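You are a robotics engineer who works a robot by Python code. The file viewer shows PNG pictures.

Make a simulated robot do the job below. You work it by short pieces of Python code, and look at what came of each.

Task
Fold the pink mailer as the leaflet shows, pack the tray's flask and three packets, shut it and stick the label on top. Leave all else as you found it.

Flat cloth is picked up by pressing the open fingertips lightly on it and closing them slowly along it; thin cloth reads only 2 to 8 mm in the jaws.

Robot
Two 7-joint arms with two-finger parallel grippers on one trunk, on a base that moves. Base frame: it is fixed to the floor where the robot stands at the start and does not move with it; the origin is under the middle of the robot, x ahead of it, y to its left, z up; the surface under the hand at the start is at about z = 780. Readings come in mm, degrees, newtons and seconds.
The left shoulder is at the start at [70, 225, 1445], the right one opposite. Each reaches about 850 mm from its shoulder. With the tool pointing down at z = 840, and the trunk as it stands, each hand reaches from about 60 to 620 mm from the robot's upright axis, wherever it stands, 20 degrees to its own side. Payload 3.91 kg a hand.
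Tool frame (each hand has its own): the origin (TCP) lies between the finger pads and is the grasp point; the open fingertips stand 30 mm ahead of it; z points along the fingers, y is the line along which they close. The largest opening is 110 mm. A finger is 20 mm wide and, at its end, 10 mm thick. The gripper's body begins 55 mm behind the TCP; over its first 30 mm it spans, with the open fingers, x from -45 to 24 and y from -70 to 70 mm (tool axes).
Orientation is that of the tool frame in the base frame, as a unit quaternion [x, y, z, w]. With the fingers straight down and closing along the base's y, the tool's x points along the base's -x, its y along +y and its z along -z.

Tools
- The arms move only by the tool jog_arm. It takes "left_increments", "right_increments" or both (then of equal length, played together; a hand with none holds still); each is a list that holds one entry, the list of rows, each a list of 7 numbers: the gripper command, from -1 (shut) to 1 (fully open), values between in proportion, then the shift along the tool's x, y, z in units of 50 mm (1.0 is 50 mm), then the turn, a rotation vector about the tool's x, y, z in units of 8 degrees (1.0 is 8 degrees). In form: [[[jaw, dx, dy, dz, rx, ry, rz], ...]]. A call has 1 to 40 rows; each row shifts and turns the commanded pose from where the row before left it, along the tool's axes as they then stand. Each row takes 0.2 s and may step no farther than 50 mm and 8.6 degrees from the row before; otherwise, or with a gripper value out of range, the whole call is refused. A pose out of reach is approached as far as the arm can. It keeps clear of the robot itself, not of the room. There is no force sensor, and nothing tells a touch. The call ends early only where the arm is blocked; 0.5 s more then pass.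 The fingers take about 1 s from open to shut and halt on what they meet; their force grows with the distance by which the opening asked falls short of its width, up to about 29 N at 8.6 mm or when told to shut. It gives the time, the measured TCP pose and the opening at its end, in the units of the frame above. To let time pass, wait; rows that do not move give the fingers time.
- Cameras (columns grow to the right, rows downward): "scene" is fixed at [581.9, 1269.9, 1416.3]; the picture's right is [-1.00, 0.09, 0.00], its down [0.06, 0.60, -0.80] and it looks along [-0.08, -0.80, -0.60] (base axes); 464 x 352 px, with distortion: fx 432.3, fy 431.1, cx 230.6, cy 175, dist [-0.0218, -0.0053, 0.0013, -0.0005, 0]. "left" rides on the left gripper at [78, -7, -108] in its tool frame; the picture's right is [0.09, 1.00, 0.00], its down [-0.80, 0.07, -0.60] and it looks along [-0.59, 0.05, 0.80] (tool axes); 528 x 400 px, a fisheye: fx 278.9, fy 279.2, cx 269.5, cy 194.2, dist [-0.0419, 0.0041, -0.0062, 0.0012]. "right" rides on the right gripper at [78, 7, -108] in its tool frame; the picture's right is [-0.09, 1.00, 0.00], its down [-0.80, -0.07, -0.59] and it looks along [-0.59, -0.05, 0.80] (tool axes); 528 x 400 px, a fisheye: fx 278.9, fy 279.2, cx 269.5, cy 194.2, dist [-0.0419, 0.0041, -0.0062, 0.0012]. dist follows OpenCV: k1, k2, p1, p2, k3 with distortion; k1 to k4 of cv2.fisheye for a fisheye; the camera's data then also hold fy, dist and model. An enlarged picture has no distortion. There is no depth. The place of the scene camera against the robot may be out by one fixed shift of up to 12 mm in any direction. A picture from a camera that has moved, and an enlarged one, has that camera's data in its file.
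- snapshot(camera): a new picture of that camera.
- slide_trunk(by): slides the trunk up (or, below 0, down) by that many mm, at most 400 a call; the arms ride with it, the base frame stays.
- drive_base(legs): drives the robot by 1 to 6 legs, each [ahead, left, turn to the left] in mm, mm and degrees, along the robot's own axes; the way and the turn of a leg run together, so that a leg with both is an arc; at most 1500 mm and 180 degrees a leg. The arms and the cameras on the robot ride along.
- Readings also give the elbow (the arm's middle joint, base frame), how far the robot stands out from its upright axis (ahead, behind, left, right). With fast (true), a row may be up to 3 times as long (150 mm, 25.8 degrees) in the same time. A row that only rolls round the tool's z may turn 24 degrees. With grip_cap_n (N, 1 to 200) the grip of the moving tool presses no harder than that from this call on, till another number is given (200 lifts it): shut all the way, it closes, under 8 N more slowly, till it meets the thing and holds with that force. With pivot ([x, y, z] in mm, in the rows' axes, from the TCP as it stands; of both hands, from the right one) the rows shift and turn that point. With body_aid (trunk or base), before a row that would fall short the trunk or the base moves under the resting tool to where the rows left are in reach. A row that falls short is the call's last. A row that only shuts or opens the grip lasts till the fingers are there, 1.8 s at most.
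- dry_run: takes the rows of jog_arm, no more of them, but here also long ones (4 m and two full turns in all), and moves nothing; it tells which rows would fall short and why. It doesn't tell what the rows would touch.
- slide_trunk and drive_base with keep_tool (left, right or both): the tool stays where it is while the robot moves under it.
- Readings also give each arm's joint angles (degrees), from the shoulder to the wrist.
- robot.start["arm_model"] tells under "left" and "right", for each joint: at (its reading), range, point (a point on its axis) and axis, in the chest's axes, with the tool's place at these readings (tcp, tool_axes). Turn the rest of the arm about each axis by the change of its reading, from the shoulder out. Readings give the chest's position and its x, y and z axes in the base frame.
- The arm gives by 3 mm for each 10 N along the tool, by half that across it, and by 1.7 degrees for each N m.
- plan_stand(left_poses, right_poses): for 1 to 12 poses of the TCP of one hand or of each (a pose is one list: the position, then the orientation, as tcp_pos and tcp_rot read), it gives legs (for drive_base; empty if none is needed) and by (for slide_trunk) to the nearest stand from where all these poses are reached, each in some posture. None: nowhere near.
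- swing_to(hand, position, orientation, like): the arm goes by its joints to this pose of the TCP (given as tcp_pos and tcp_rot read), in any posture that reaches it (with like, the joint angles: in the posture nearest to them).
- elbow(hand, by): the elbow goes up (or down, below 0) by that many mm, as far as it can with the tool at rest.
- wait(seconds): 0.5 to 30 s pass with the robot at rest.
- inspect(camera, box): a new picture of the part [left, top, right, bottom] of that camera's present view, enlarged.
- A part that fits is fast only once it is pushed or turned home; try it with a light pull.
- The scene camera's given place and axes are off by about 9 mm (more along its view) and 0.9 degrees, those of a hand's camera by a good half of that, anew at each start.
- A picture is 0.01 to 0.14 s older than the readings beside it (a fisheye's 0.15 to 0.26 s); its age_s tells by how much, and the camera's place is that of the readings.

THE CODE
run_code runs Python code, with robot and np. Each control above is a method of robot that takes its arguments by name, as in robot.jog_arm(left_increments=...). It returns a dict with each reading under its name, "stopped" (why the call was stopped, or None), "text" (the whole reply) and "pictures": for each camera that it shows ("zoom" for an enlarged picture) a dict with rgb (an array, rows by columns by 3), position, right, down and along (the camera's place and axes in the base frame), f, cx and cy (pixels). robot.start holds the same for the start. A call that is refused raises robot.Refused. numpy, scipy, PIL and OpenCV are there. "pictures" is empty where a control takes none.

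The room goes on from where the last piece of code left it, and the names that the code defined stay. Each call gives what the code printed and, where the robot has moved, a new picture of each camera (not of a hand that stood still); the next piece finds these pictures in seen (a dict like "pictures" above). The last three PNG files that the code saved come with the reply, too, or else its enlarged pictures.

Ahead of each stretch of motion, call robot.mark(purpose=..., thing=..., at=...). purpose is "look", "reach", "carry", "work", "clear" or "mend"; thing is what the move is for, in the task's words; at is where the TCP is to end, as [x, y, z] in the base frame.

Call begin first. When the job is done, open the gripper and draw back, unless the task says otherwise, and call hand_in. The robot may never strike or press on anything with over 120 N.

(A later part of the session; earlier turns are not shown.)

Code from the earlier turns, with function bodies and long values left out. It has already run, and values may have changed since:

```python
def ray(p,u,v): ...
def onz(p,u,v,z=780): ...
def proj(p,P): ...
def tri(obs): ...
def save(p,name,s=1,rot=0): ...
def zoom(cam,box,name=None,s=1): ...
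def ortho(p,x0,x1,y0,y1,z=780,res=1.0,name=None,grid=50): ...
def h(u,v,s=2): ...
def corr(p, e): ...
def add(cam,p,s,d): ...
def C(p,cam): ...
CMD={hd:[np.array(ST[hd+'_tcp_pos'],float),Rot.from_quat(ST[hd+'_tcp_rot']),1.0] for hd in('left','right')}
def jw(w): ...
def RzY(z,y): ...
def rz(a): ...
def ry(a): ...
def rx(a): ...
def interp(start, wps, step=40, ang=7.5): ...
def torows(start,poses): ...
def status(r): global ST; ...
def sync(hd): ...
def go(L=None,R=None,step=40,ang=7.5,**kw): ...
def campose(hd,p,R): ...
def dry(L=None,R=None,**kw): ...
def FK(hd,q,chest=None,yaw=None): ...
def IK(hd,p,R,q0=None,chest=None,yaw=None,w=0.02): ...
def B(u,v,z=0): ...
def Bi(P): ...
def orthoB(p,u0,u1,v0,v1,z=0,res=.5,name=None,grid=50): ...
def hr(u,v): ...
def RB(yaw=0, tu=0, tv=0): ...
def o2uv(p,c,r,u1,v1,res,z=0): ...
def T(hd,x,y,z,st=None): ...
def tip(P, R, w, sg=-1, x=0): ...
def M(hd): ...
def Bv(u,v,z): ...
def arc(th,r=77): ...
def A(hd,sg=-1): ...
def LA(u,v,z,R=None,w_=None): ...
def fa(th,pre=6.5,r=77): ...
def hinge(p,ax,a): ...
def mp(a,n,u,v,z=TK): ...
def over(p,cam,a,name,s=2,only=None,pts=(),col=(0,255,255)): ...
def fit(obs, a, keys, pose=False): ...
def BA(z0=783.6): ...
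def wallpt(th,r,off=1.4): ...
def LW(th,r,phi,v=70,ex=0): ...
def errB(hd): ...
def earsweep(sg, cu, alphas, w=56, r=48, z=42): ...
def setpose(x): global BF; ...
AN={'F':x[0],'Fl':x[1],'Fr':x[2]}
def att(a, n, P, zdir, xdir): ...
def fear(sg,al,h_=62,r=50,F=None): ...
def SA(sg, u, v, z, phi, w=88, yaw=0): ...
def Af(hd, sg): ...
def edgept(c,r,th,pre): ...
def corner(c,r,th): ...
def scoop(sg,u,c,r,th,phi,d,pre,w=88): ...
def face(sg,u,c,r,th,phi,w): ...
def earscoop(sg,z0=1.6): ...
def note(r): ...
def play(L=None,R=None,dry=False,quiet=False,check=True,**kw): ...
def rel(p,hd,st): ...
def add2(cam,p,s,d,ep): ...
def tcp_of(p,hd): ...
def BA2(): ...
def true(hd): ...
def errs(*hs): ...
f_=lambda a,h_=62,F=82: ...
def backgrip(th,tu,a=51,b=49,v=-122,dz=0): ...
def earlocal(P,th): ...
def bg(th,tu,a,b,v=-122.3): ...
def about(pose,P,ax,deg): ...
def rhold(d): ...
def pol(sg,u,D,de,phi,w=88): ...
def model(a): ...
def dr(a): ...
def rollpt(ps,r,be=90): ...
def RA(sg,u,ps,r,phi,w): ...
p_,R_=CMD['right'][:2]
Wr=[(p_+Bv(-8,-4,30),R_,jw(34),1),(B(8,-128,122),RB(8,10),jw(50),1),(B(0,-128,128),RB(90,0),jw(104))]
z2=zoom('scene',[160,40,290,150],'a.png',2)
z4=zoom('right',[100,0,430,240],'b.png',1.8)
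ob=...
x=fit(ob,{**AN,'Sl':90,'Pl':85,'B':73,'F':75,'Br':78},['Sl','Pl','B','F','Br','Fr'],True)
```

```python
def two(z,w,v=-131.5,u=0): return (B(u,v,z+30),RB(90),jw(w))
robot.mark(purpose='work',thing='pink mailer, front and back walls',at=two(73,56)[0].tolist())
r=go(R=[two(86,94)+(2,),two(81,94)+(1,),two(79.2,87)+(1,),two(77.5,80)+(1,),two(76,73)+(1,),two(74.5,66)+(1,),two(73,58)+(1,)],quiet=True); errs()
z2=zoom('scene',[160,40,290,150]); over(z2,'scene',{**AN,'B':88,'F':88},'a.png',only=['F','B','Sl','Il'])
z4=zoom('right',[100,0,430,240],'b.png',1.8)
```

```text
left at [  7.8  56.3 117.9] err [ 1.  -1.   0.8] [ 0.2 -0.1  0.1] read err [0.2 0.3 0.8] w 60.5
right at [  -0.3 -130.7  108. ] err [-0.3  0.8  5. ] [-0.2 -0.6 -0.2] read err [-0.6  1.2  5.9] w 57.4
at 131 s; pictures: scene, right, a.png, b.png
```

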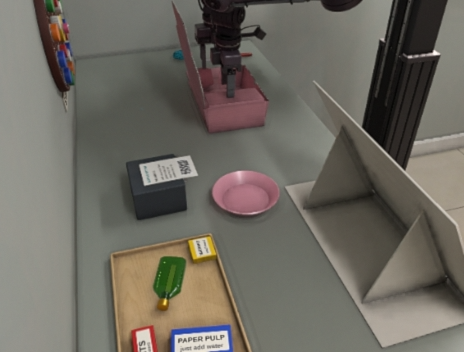

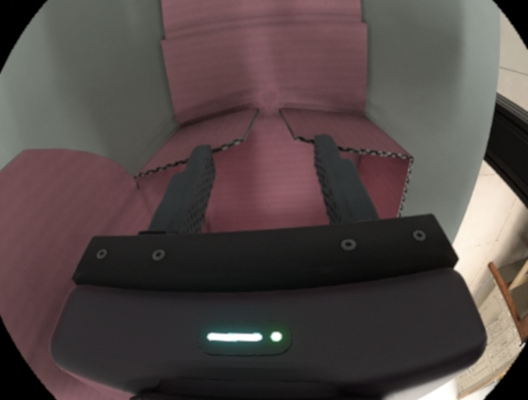

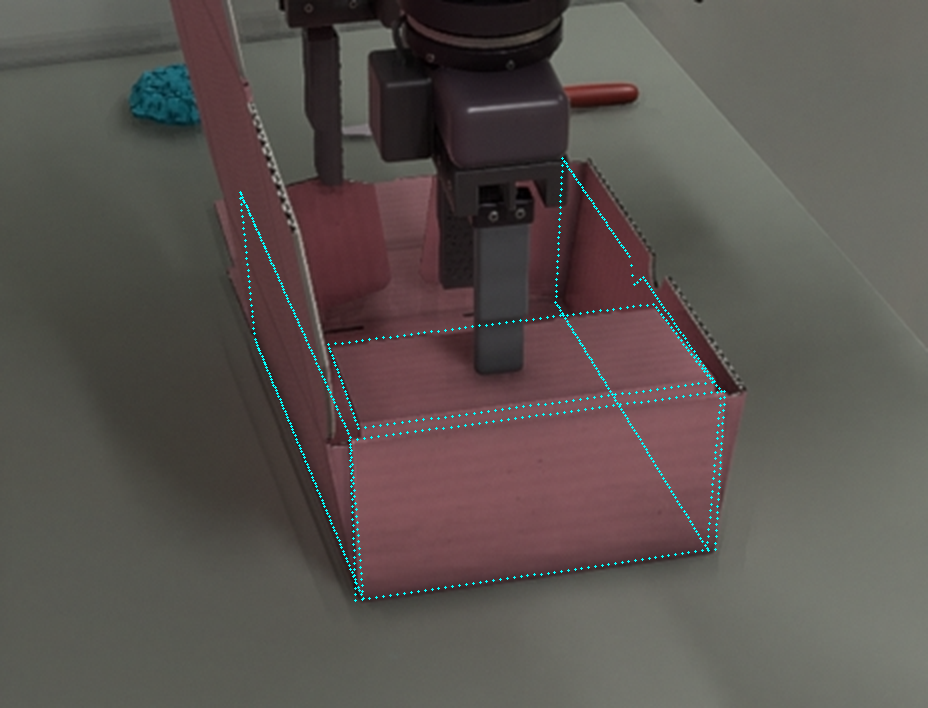

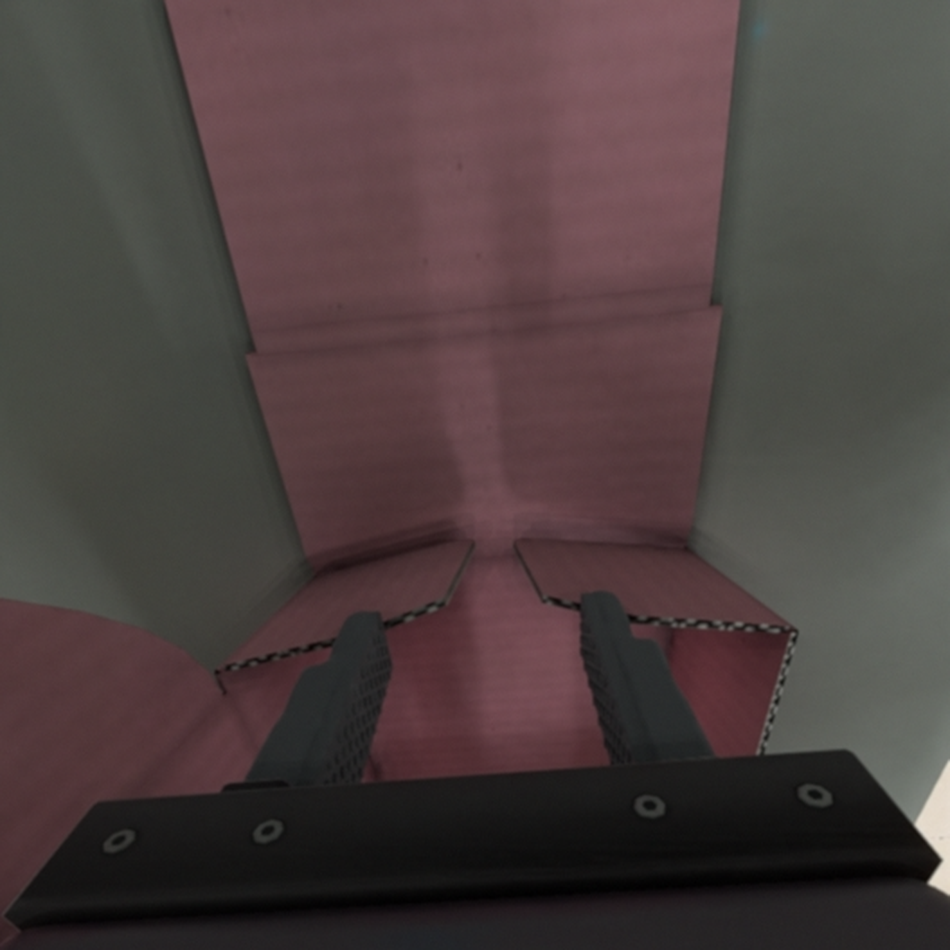

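```python
r=go(R=[two(71,55)+(1,),two(69.3,49)+(1,),two(67.8,43)+(1,)],quiet=True); errs()
z2=zoom('scene',[160,40,290,150]); over(z2,'scene',{**AN,'B':88,'F':88},'a.png',only=['F','B','Sl','Il'])
z4=zoom('right',[100,0,430,240]); over(z4,'right',{**AN,'B':88,'F':88},'b.png',1.8,only=['F','B','Br','Fr','Sr'])
```

```text
left at [  7.7  56.6 118. ] err [ 1.  -0.6  0.9] [ 0.1 -0.2  0.1] read err [0.2 0.7 0.8] w 60.4
right at [  -1.9 -130.8  103.6] err [-1.9  0.7  5.8] [-0.2 -0.5 -0.1] read err [-0.9  0.6  5.4] w 42.2
at 132 s; pictures: scene, right, a.png, b.png
```

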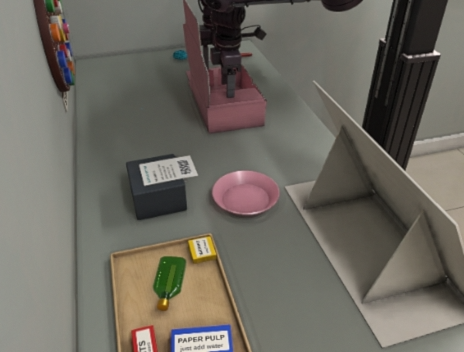

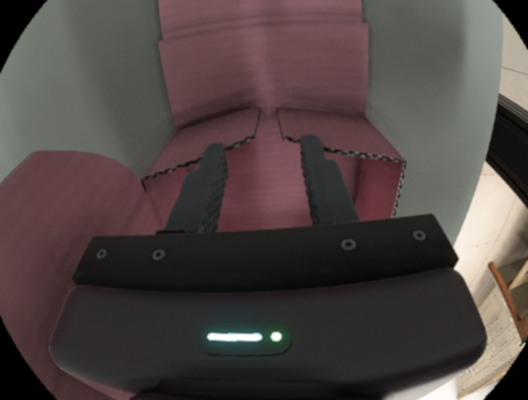

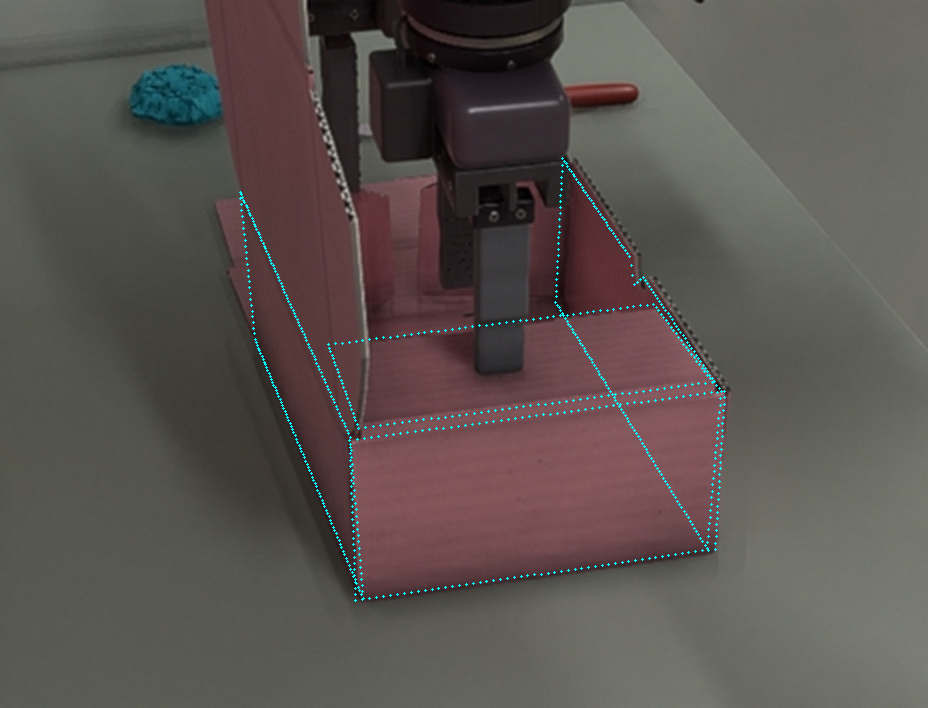

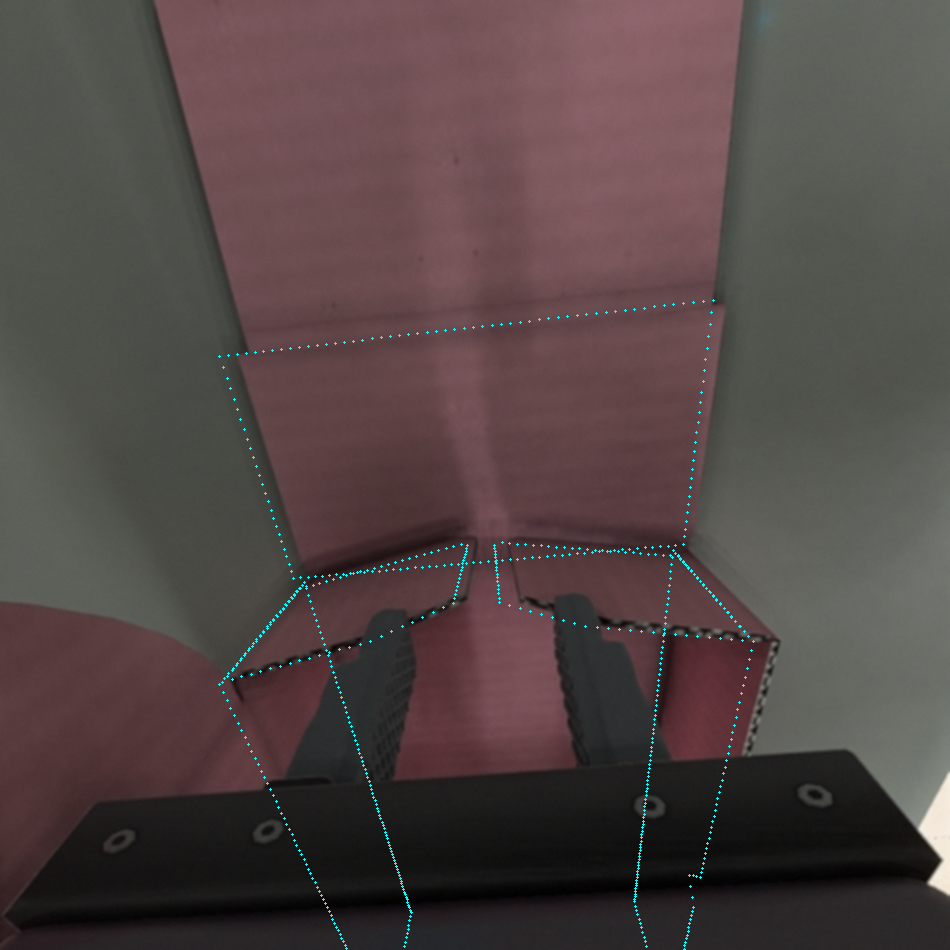

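```python
AN.update(B=88,F=87)
def SB(sg,u,v,z,phi,w):
    R=RB(0,0,-sg*phi); return (tip(B(u,sg*v,z),R,w,-sg),R,jw(w))
print(Af('left',1))
sg=1;u_=6
robot.mark(purpose='work',thing='pink mailer, left inner wall',at=SB(1,u_,115.5,25,0,10)[0].tolist())
Wh=[SA(sg,u_,83,85,5,46)+(1,),SA(sg,u_,83,85,4,32)+(1,),SA(sg,u_,83,85,2,20)+(1,),SA(sg,u_,83,85,0,20)+(1,),SB(sg,u_,63,85.5,-5,20)+(1,),SB(sg,u_,63,86,-5,36)+(1,),SB(sg,u_,63,86,-5,52)+(1,),SB(sg,u_,63,86,-4,67)+(2,)]
r=go(L=Wh,quiet=True); errs()
z2=zoom('scene',[160,40,290,150],'a.png',2)
z5=zoom('left',[100,0,460,240],'c.png',1.6)
```

```text
[ 8.1 85.5 85.4]
left at [  7.8  93.  119.3] err [ 1.8 -1.3  1.1] [-0.2 -0.2  0. ] read err [-0.4 -0.5  1. ] w 66.5
right at [  -2.  -131.4  103.4] err [-2.   0.1  5.6] [-0.3 -0.4 -0.2] read err [-1.2  1.6  5.6] w 42.2
at 135 s; pictures: scene, left, a.png, c.png
```

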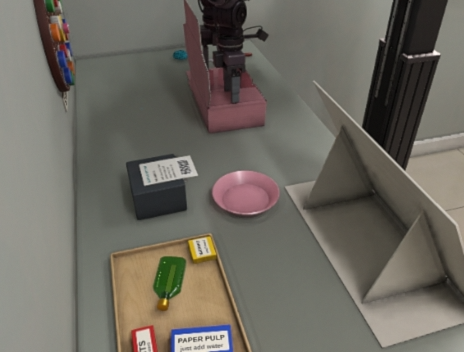

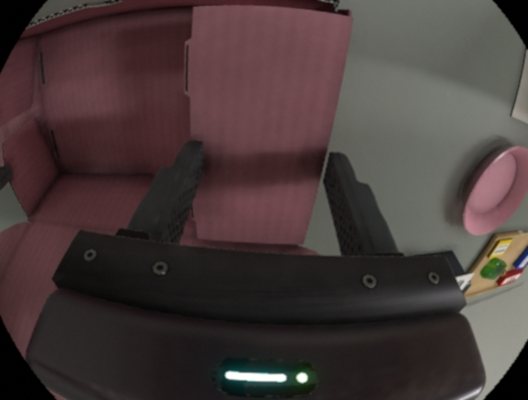

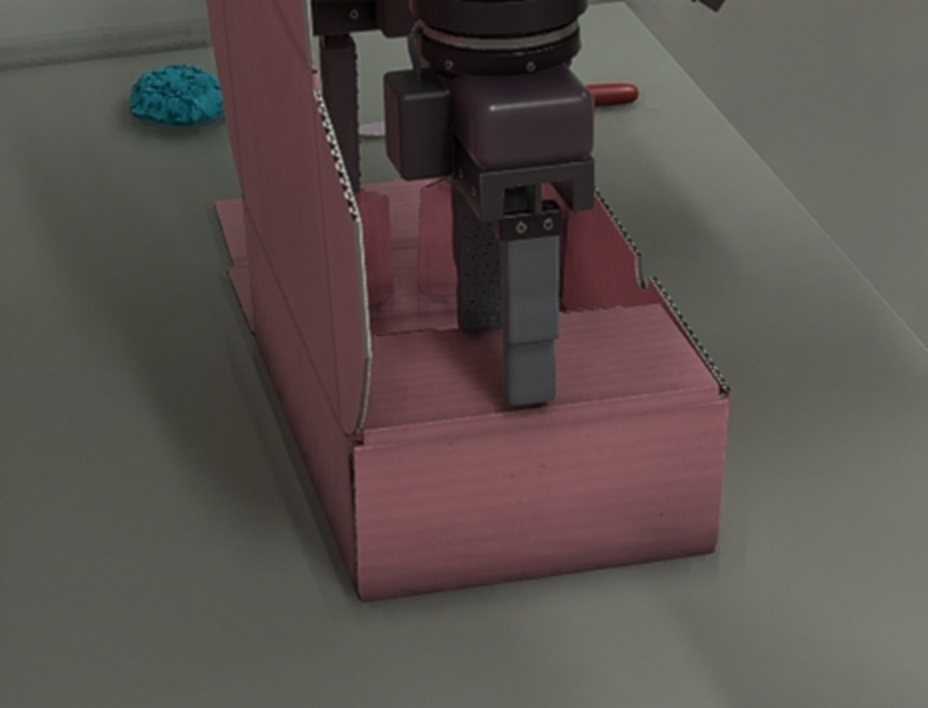

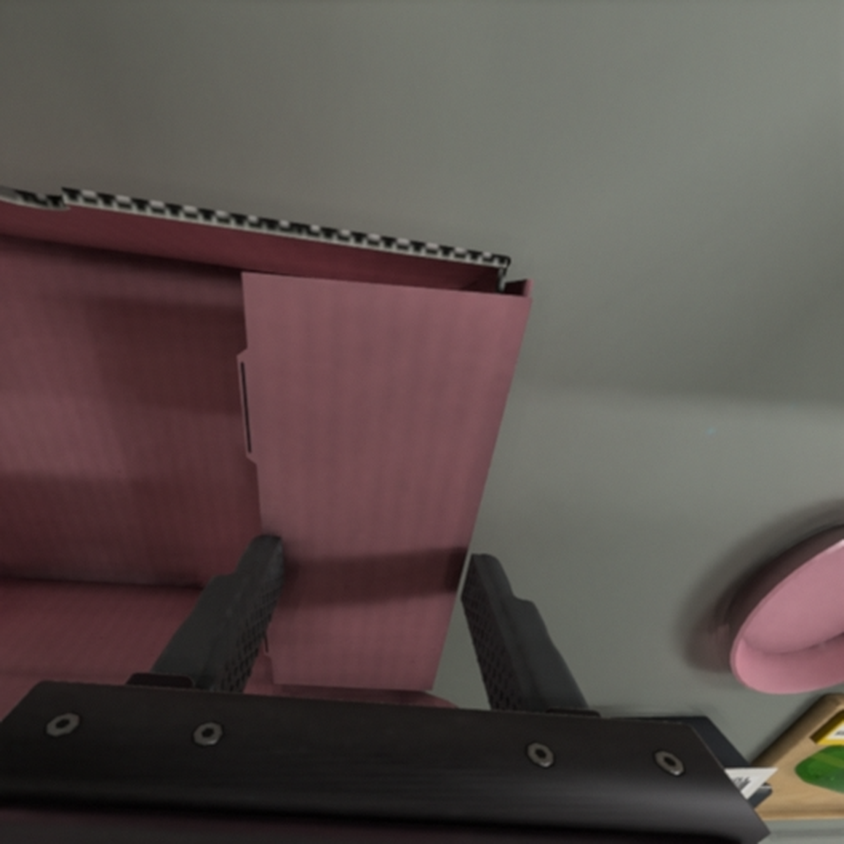

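```python
def RBf(sg,u,ps,r,va,phi=0):
    v,z=rollpt(ps,r); return SB(sg,u,v,z,phi,va-v)+(1,)
u_=5
W1=[SB(sg,u_,65,85,-4,75)+(2,),SB(sg,u_,66,76,-3,73)+(1,),SB(sg,u_,67,68,-2,66)+(1,),RBf(sg,u_,113,54,130,-1),RBf(sg,u_,125,54,128.5),RBf(sg,u_,137,54,128),RBf(sg,u_,149,55,128)]
r=go(L=W1,quiet=True); errs()
z2=zoom('scene',[160,40,290,150],'a.png',2)
z5=zoom('left',[100,0,460,240],'c.png',1.6)
z4=zoom('right',[180,120,350,240],'b.png',1.4)
```

```text
left at [  4.5 109.4  64. ] err [-0.5  1.  -0.3] [-0.4  0.1  0. ] read err [-1.3  0.2 -0.9] w 39.5
right at [  -0.4 -131.6  102.7] err [-0.4 -0.1  4.9] [-0.2 -0.5 -0.3] read err [-1.   1.5  5.6] w 42.2
at 137 s; pictures: scene, left, a.png, c.png, b.png
```

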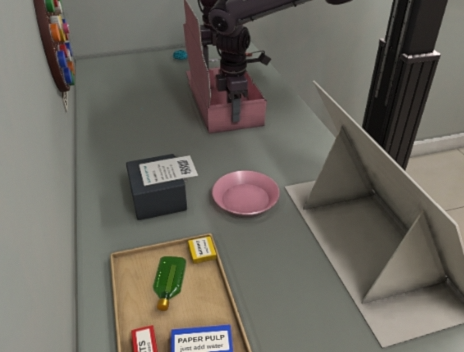

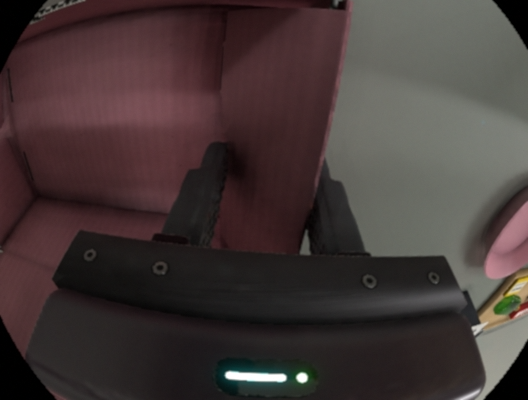

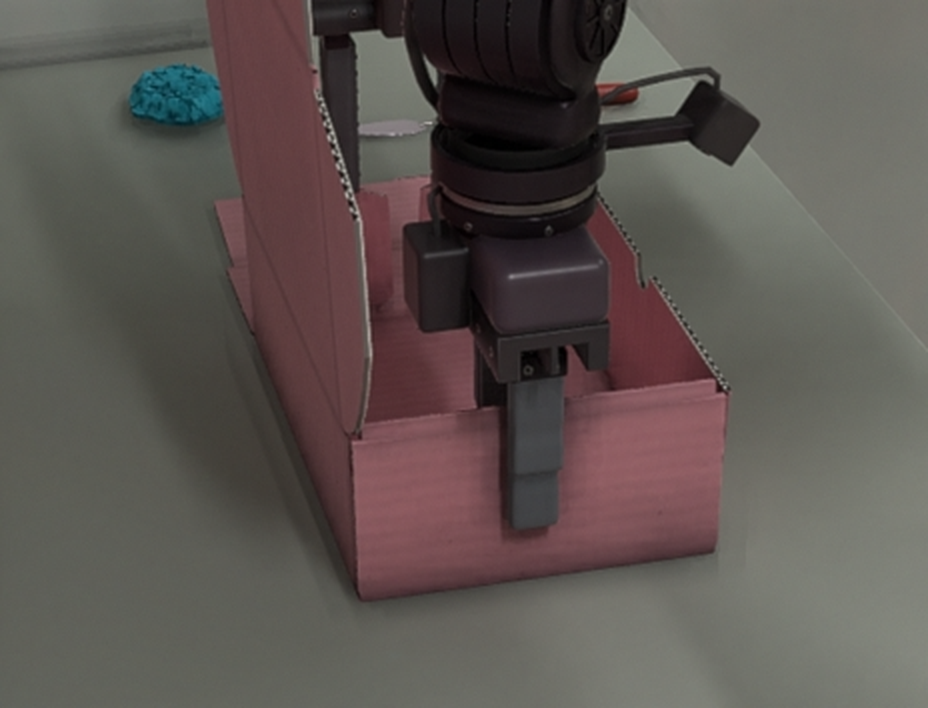

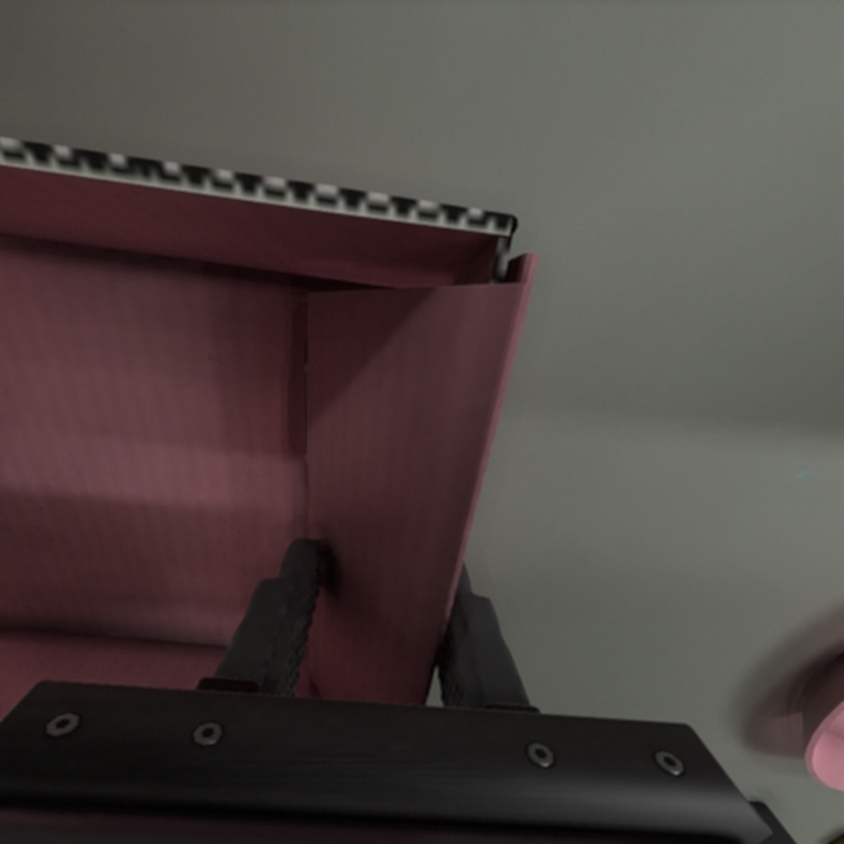

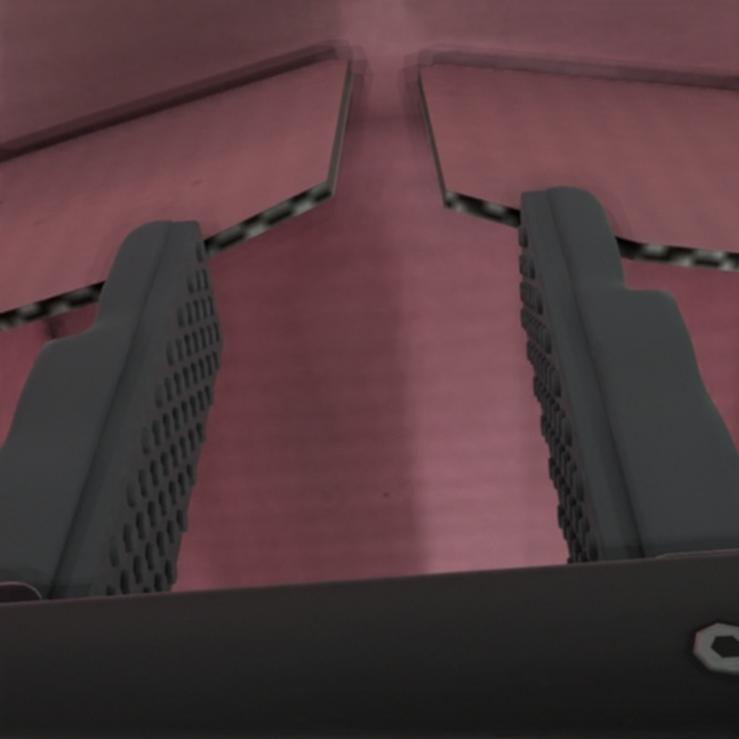

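```python
W2=[RBf(sg,u_,159,56,127.5),RBf(sg,u_,168,57,127),(B(u_,120.3,52),RB(),jw(14),1),(B(u_,121,51.5),RB(),jw(8),1),(B(u_,121,51.5),RB(),jw(2),1)]
r=go(L=W2,quiet=True); errs(); print(r['text'][-300:])
z2=zoom('scene',[190,85,275,145],'a.png',2)
z5=zoom('left',[170,0,360,200],'c.png',1.8)
```

```text
left at [  7.1 123.   51.7] err [2.1 2.  0.2] [ 0.1 -0.1 -0.2] read err [0.2 2.7 1.1] w 8.6
right at [  -0.1 -131.2  102.7] err [-0.1  0.3  4.9] [-0.2 -0.5 -0.3] read err [-0.6  1.9  5.6] w 42.3
 a turn about the tool's z of: [330.0, -190.0]
trunk travel left (down, up): [-865.0, 75.0]
robot x, y, heading: [27.8, 68.2, 10.0]
stands out: [551.0, 265.0, 384.0, 282.0]
chest position: [31.3, 72.9, 1372.0]
chest axes: [[0.9849, 0.1732, -0.0019], [-0.1732, 0.9849, -0.0004], [0.0018, 0.0007, 1.0]]
at 139 s; pictures: scene, left, a.png, c.png
```

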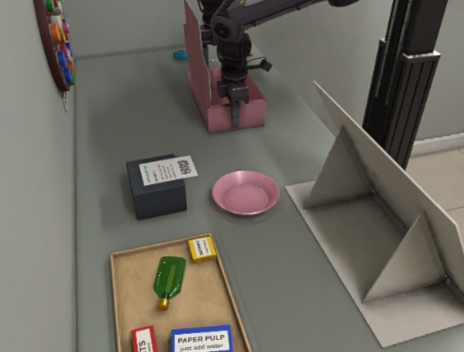

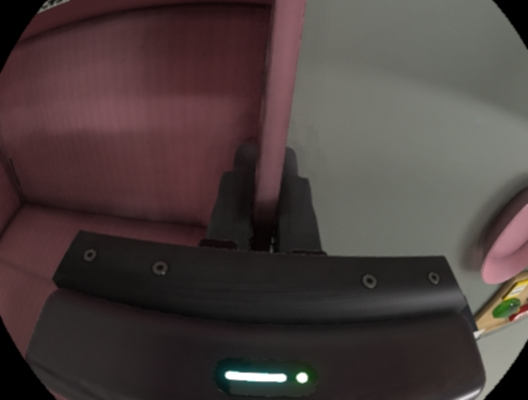

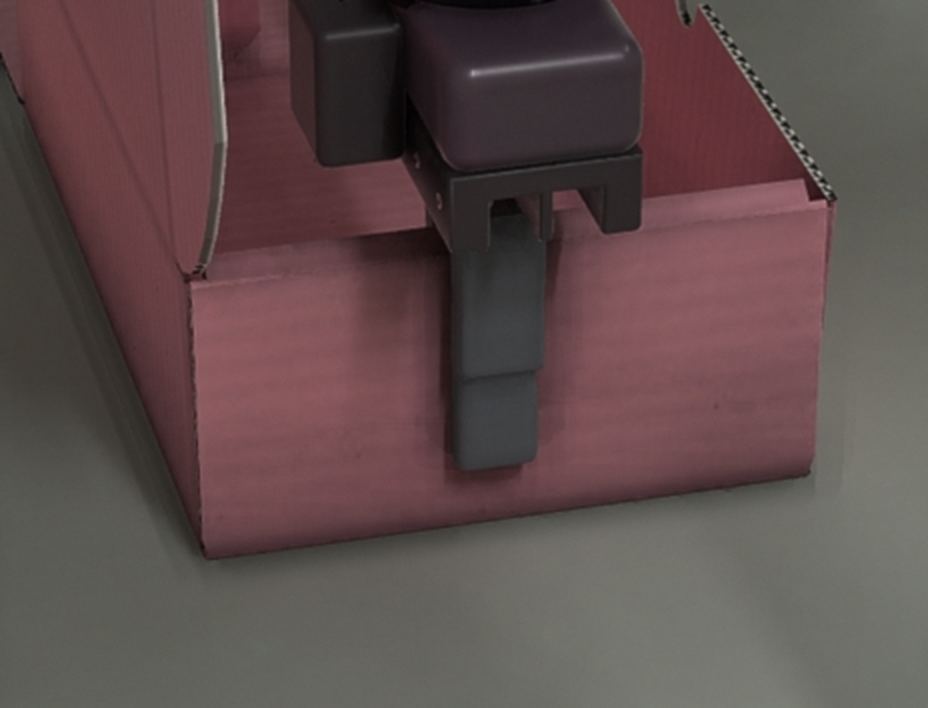

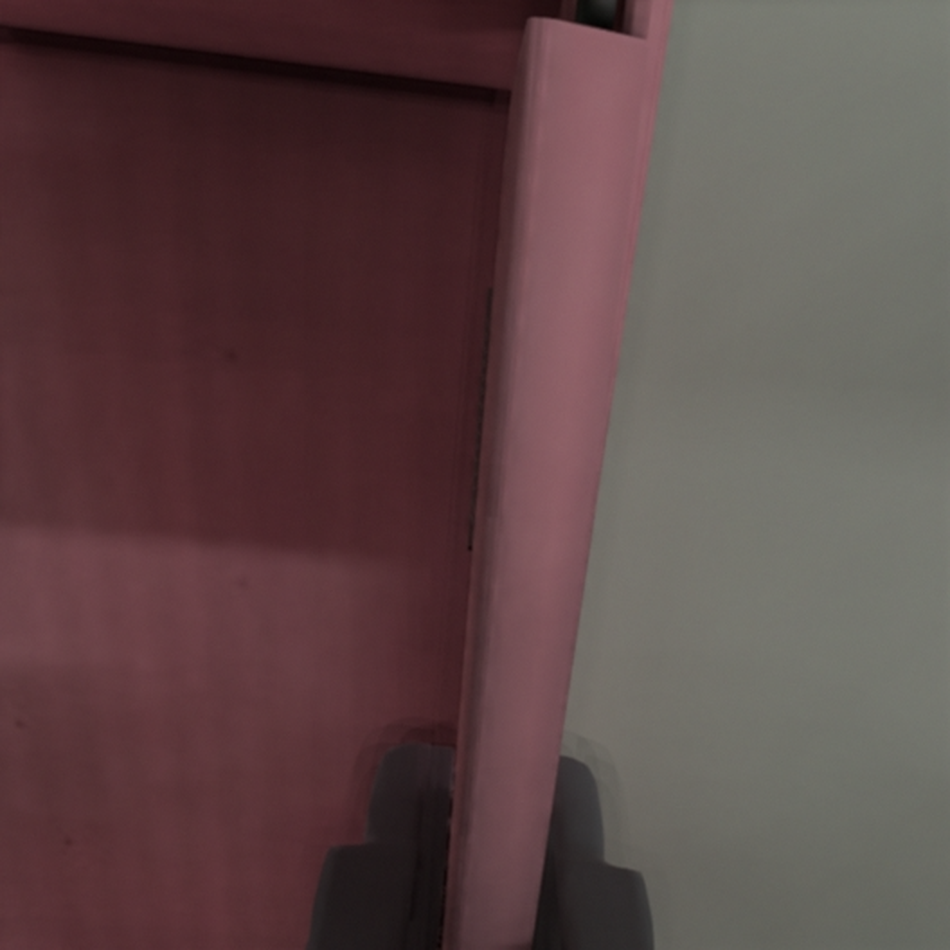

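```python
print(r['text']); print([k for k in r.keys()])
zb=zoom('scene',[235,95,275,125],'b.png',1.6)
r=go(L=[(B(u_,121.8,49),RB(),-1,1),(B(u_,121.8,46),RB(),-1,2)],quiet=True); errs(); print(r['text'][:900])
z2=zoom('scene',[235,95,275,125],'a.png',1.6)
z5=zoom('left',[170,0,360,200],'c.png',1.8)
```

```text
clock: 139.2
left_tcp_pos: [476.8, 258.0, 833.1]
left_tcp_rot: [-0.081, 0.997, 0.0, 0.001]
left_grip_width: 8.6
left_joint angles: [59.1, 20.6, -94.8, 66.1, -63.1, -20.0, 131.3]
left_elbow: [285.9, 433.2, 1220.2]
right_tcp_pos: [512.7, 7.2, 883.9]
right_tcp_rot: [0.761, -0.648, 0.005, -0.003]
right_grip_width: 42.3
right_joint angles: [8.4, -2.3, -0.2, 84.0, -54.5, -93.1, -34.3]
right_elbow: [198.4, -114.9, 1078.6]
left joints allow a turn about the tool's z of: [330.0, -190.0]
trunk travel left (down, up): [-865.0, 75.0]
robot x, y, heading: [27.8, 68.2, 10.0]
stands out: [551.0, 265.0, 384.0, 282.0]
chest position: [31.3, 72.9, 1372.0]
chest axes: [[0.9849, 0.1732, -0.0019], [-0.1732, 0.9849, -0.0004], [0.0018, 0.0007, 1.0]]
['stopped', 'text', 'clock', 'left_tcp_pos', 'left_tcp_rot', 'left_grip_width', 'left_joint angles', 'left_elbow', 'right_tcp_pos', 'right_tcp_rot', 'right_grip_width', 'right_joint angles', 'right_elbow', "left joints allow a turn about the tool's z of", 'trunk travel left (down, up)', 'robot x, y, heading', 'stands out', 'chest position', 'chest axes', 'pictures']
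left at [  7.1 122.9  51.5] err [2.1 1.1 5.5] [ 0.1 -0.1 -0.2] read err [0.2 1.9 6.4] w 8.6
right at [  -0.1 -131.2  102.6] err [-0.1  0.3  4.8] [-0.1 -0.6 -0.3] read err [-0.7  1.8  5.6] w 42.3
clock: 140.0
left_tcp_pos: [476.8, 258.0, 832.9]
left_tcp_rot: [-0.081, 0.997, 0.0, 0.001]
left_grip_width: 8.6
left_joint angles: [59.0, 20.6, -94.7, 66.0, -63.1, -20.0, 131.1]
left_elbow: [285.9, 433.2, 1220.2]
right_tcp_pos: [512.7, 7.1, 883.9]
right_tcp_rot: [0.761, -0.648, 0.005, -0.003]
right_grip_width: 42.3
right_joint angles: [8.4, -2.2, -0.3, 84.0, -54.4, -93.0, -34.3]
right_elbow: [198.4, -114.9, 1078.6]
left joints allow a turn about the tool's z of: [330.0, -190.0]
trunk travel left (down, up): [-865.0, 75.0]
robot x, y, heading: [27.8, 68.2, 10.0]
stands out: [551.0, 265.0, 383.0, 282.0]
chest position: [30.2, 72.1, 1371.2]
chest axes: [[0.9849, 0.1733, -0.0015], [-0.1733, 0.9849, -0.0002], [0.0015, 0.0005, 1.0]]
at 140 s; pictures: scene, b.png, a.png, c.png
```

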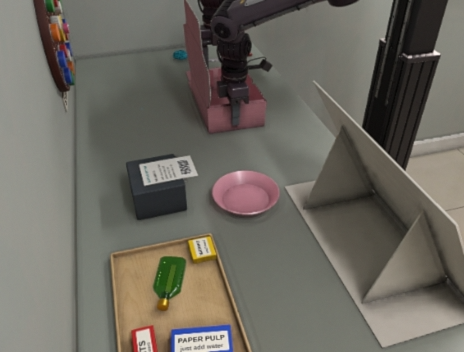

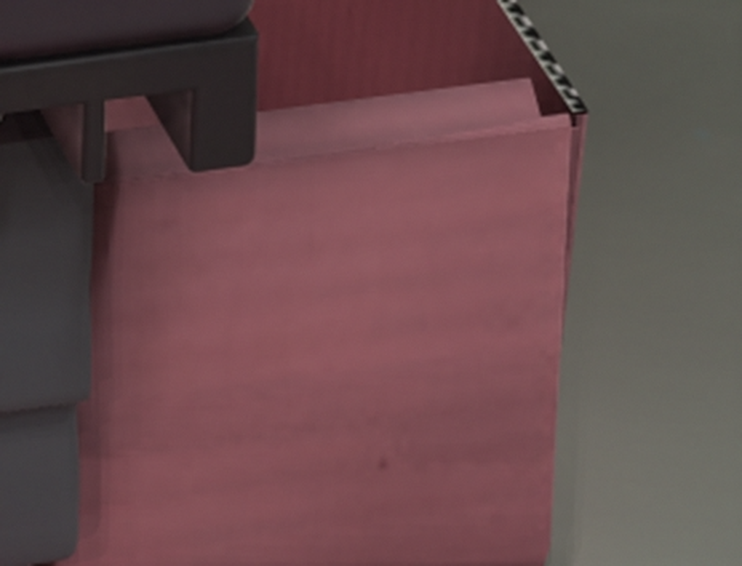

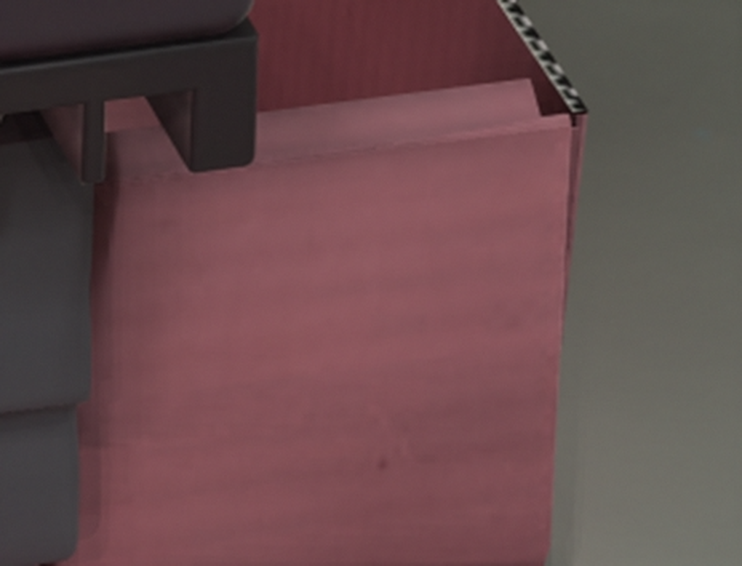

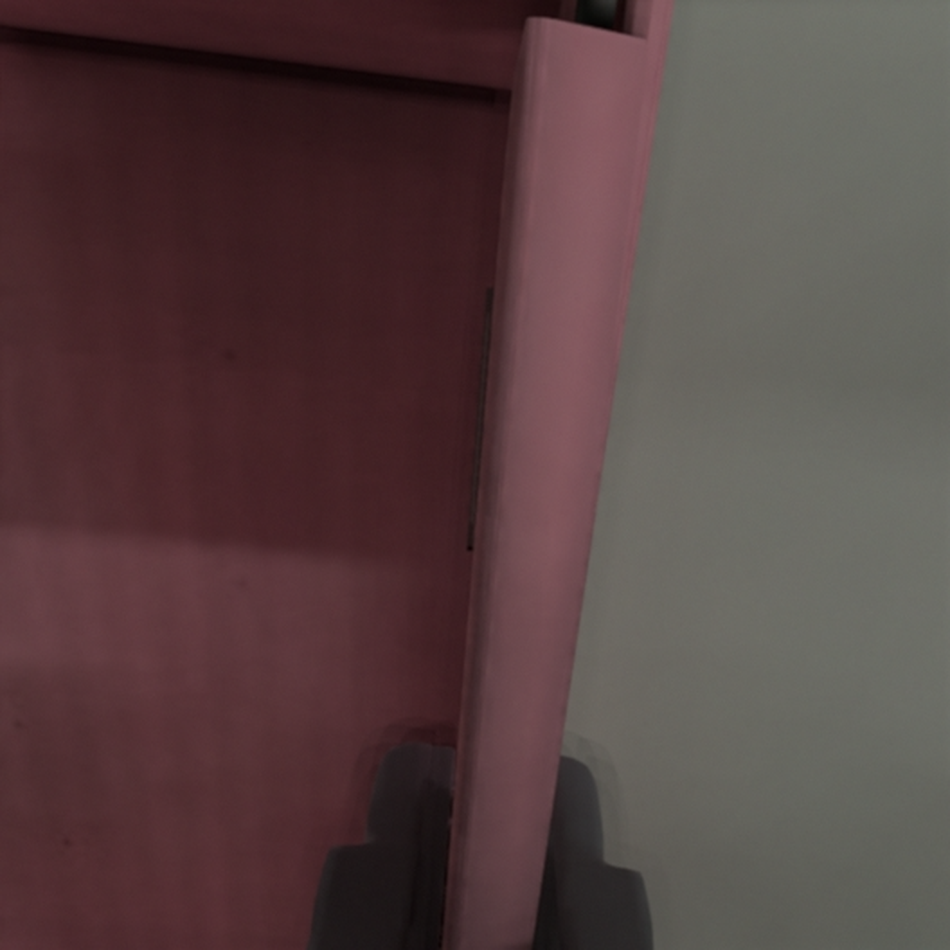

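```python
robot.mark(purpose='work',thing='pink mailer, left tabs (check)',at=B(u_,121.5,51.5).tolist())
r=go(L=[(B(u_,121.8,51),RB(),-1,1),(B(u_,121.5,51),RB(),jw(22),1)],quiet=True); errs()
z2=zoom('scene',[190,85,275,145],'a.png',2)
z5=zoom('left',[170,0,360,200],'c.png',1.8)
```

```text
left at [  3.9 122.5  52.6] err [-1.1  1.   1.6] [-0.  -0.1  0.2] read err [-1.2  1.3  0.5] w 22.5
right at [   0.1 -131.2  102.6] err [0.1 0.3 4.8] [-0.1 -0.5 -0.2] read err [-0.2  0.7  5.4] w 42.3
at 141 s; pictures: scene, left, a.png, c.png
```

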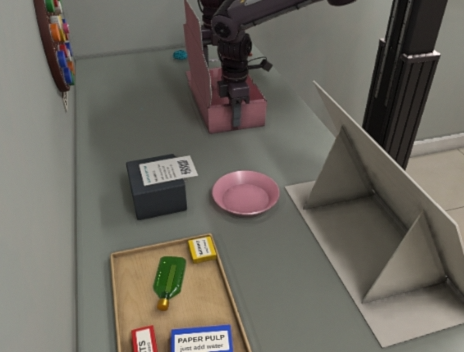

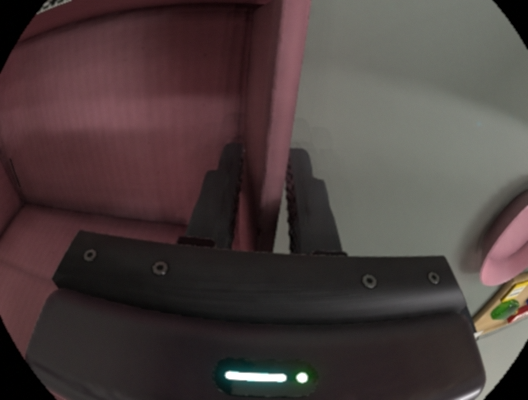

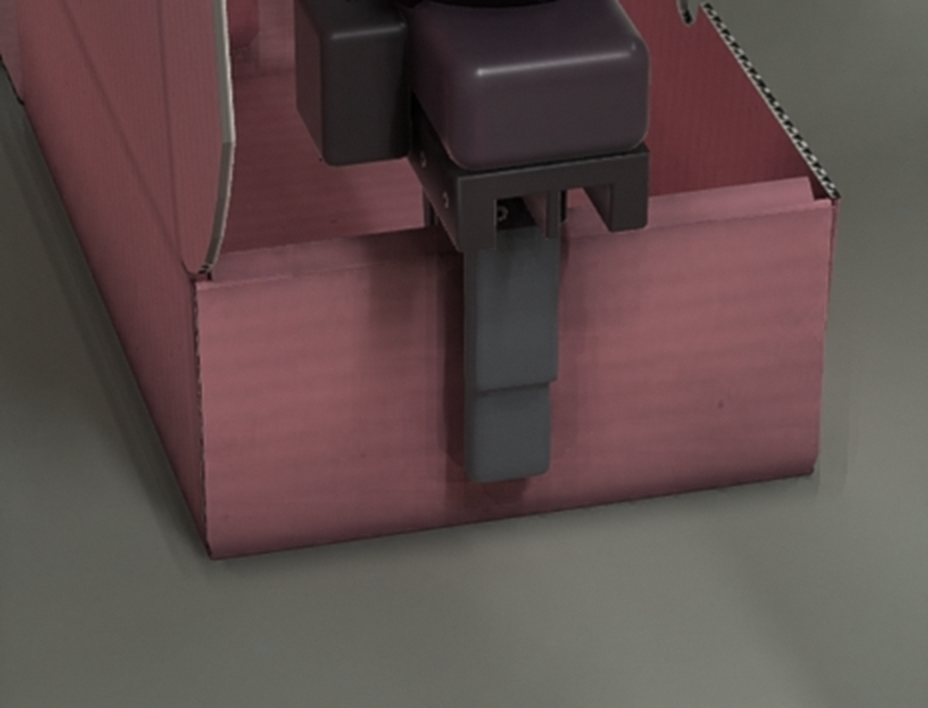

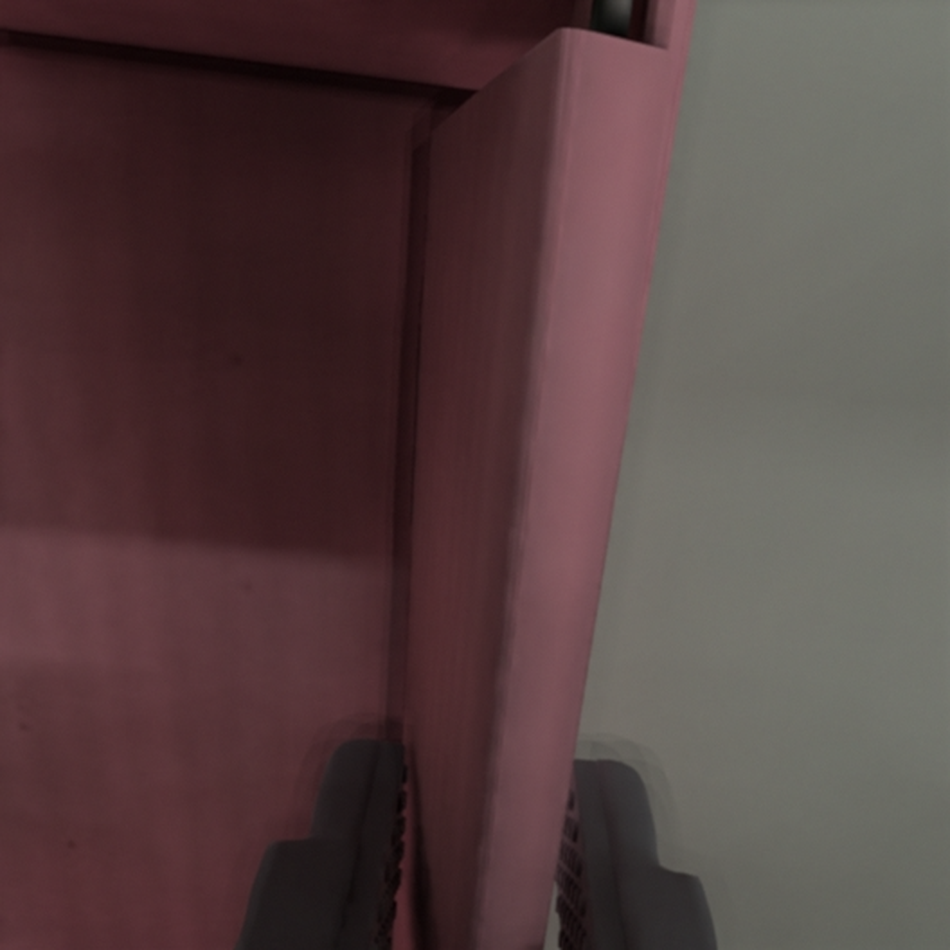

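```python
def seat(sg,ztop,w,tu=23,ut=26,v=121.6):
    R=RB(0,tu); t=np.radians(tu); zt=ztop-(85*np.cos(t)-24*np.sin(t))
    return (B(ut,sg*v,zt)-R.apply([0,0,30]),R,jw(w))
robot.mark(purpose='work',thing='pink mailer, left tabs',at=seat(1,74,6)[0].tolist())
Ws=[seat(1,87,20)+(3,),seat(1,86,6)+(2,),seat(1,82,6)+(1,),seat(1,78,6)+(1,)]
r=go(L=Ws,quiet=True); errs()
def bodyz(hd):
    P_,R_=true(hd); return Bi(P_+R_.apply([24,0,-55])),Bi(P_+R_.apply([10,0,30]))
print(bodyz('left'))
z2=zoom('scene',[200,85,285,145],'a.png',2)
z5=zoom('left',[170,0,360,200],'c.png',1.6)
```

```text
left at [ 16.5 124.3  41.9] err [2.2 2.7 5.1] [-0.1 -0.4 -0.4] read err [0.6 3.1 5.5] w 9.1
right at [  -0.8 -129.8  102.3] err [-0.8  1.7  4.5] [-0.1 -0.6 -0.4] read err [-0.3  0.9  5.2] w 42.3
(array([-27.4, 124.7,  82.8]), array([ 19.2, 124.2,  10.4]))
at 143 s; pictures: scene, left, a.png, c.png
```

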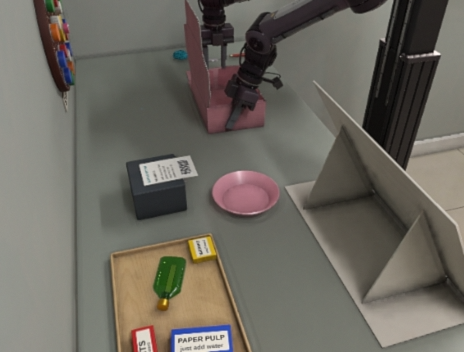

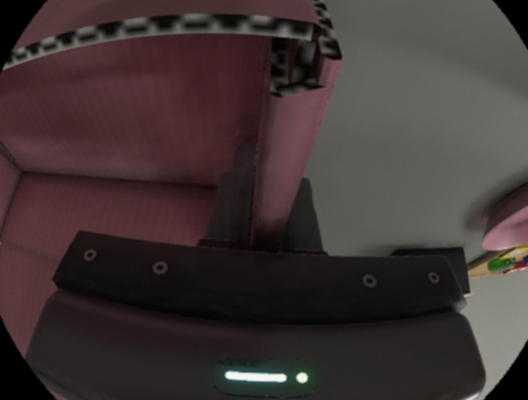

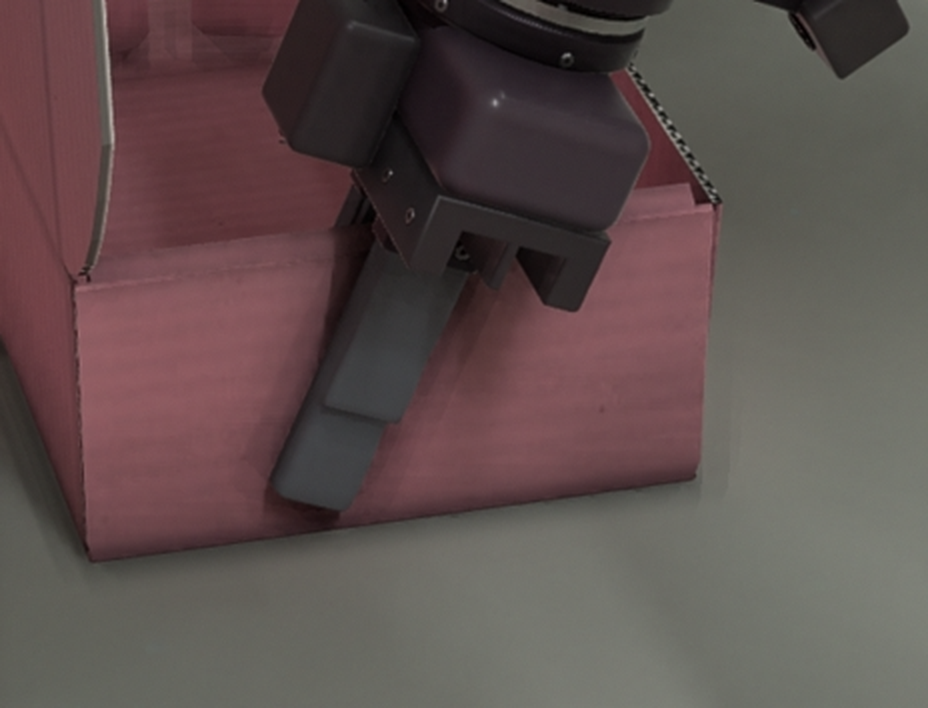

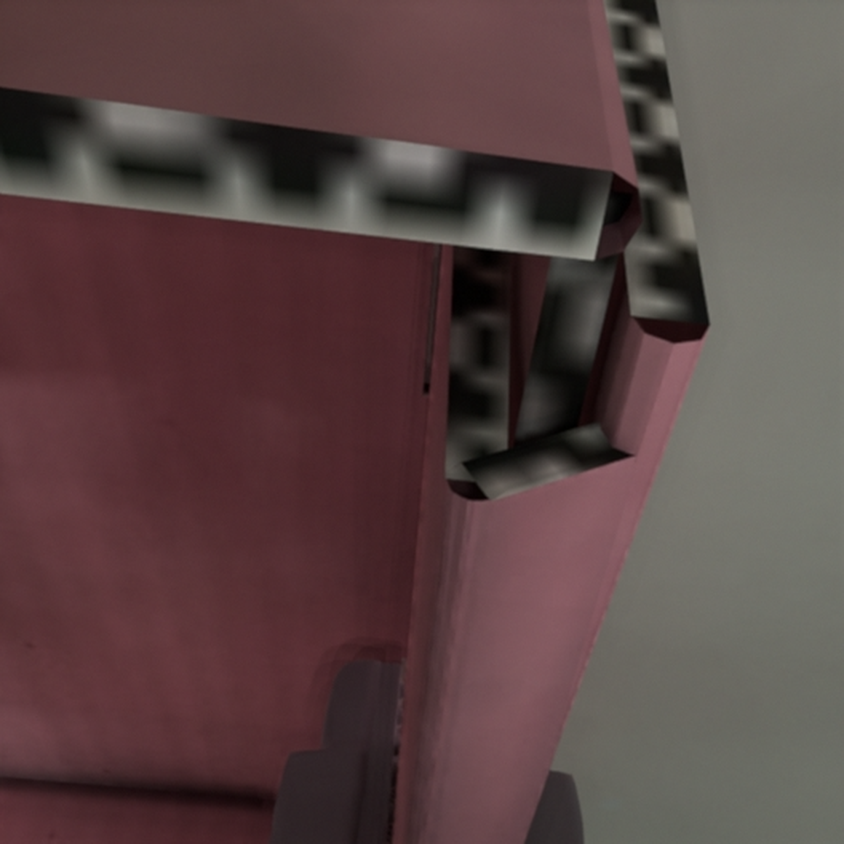

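```python
r=go(L=[seat(1,73,6,v=122.8)+(2,)],quiet=True); errs('left'); print(bodyz('left'))
z5=zoom('left',[170,0,360,200],'c.png',1.6)
z2=zoom('scene',[235,95,275,125],'a.png',1.6)
```

```text
left at [ 15.7 122.7  41.1] err [ 1.4 -0.1  9.3] [-0.  -0.5 -0.5] read err [0.2 1.  9.4] w 9.0
(array([-28.3, 123.1,  81.9]), array([ 18.5, 122.6,   9.6]))
at 144 s; pictures: scene, c.png, a.png
```

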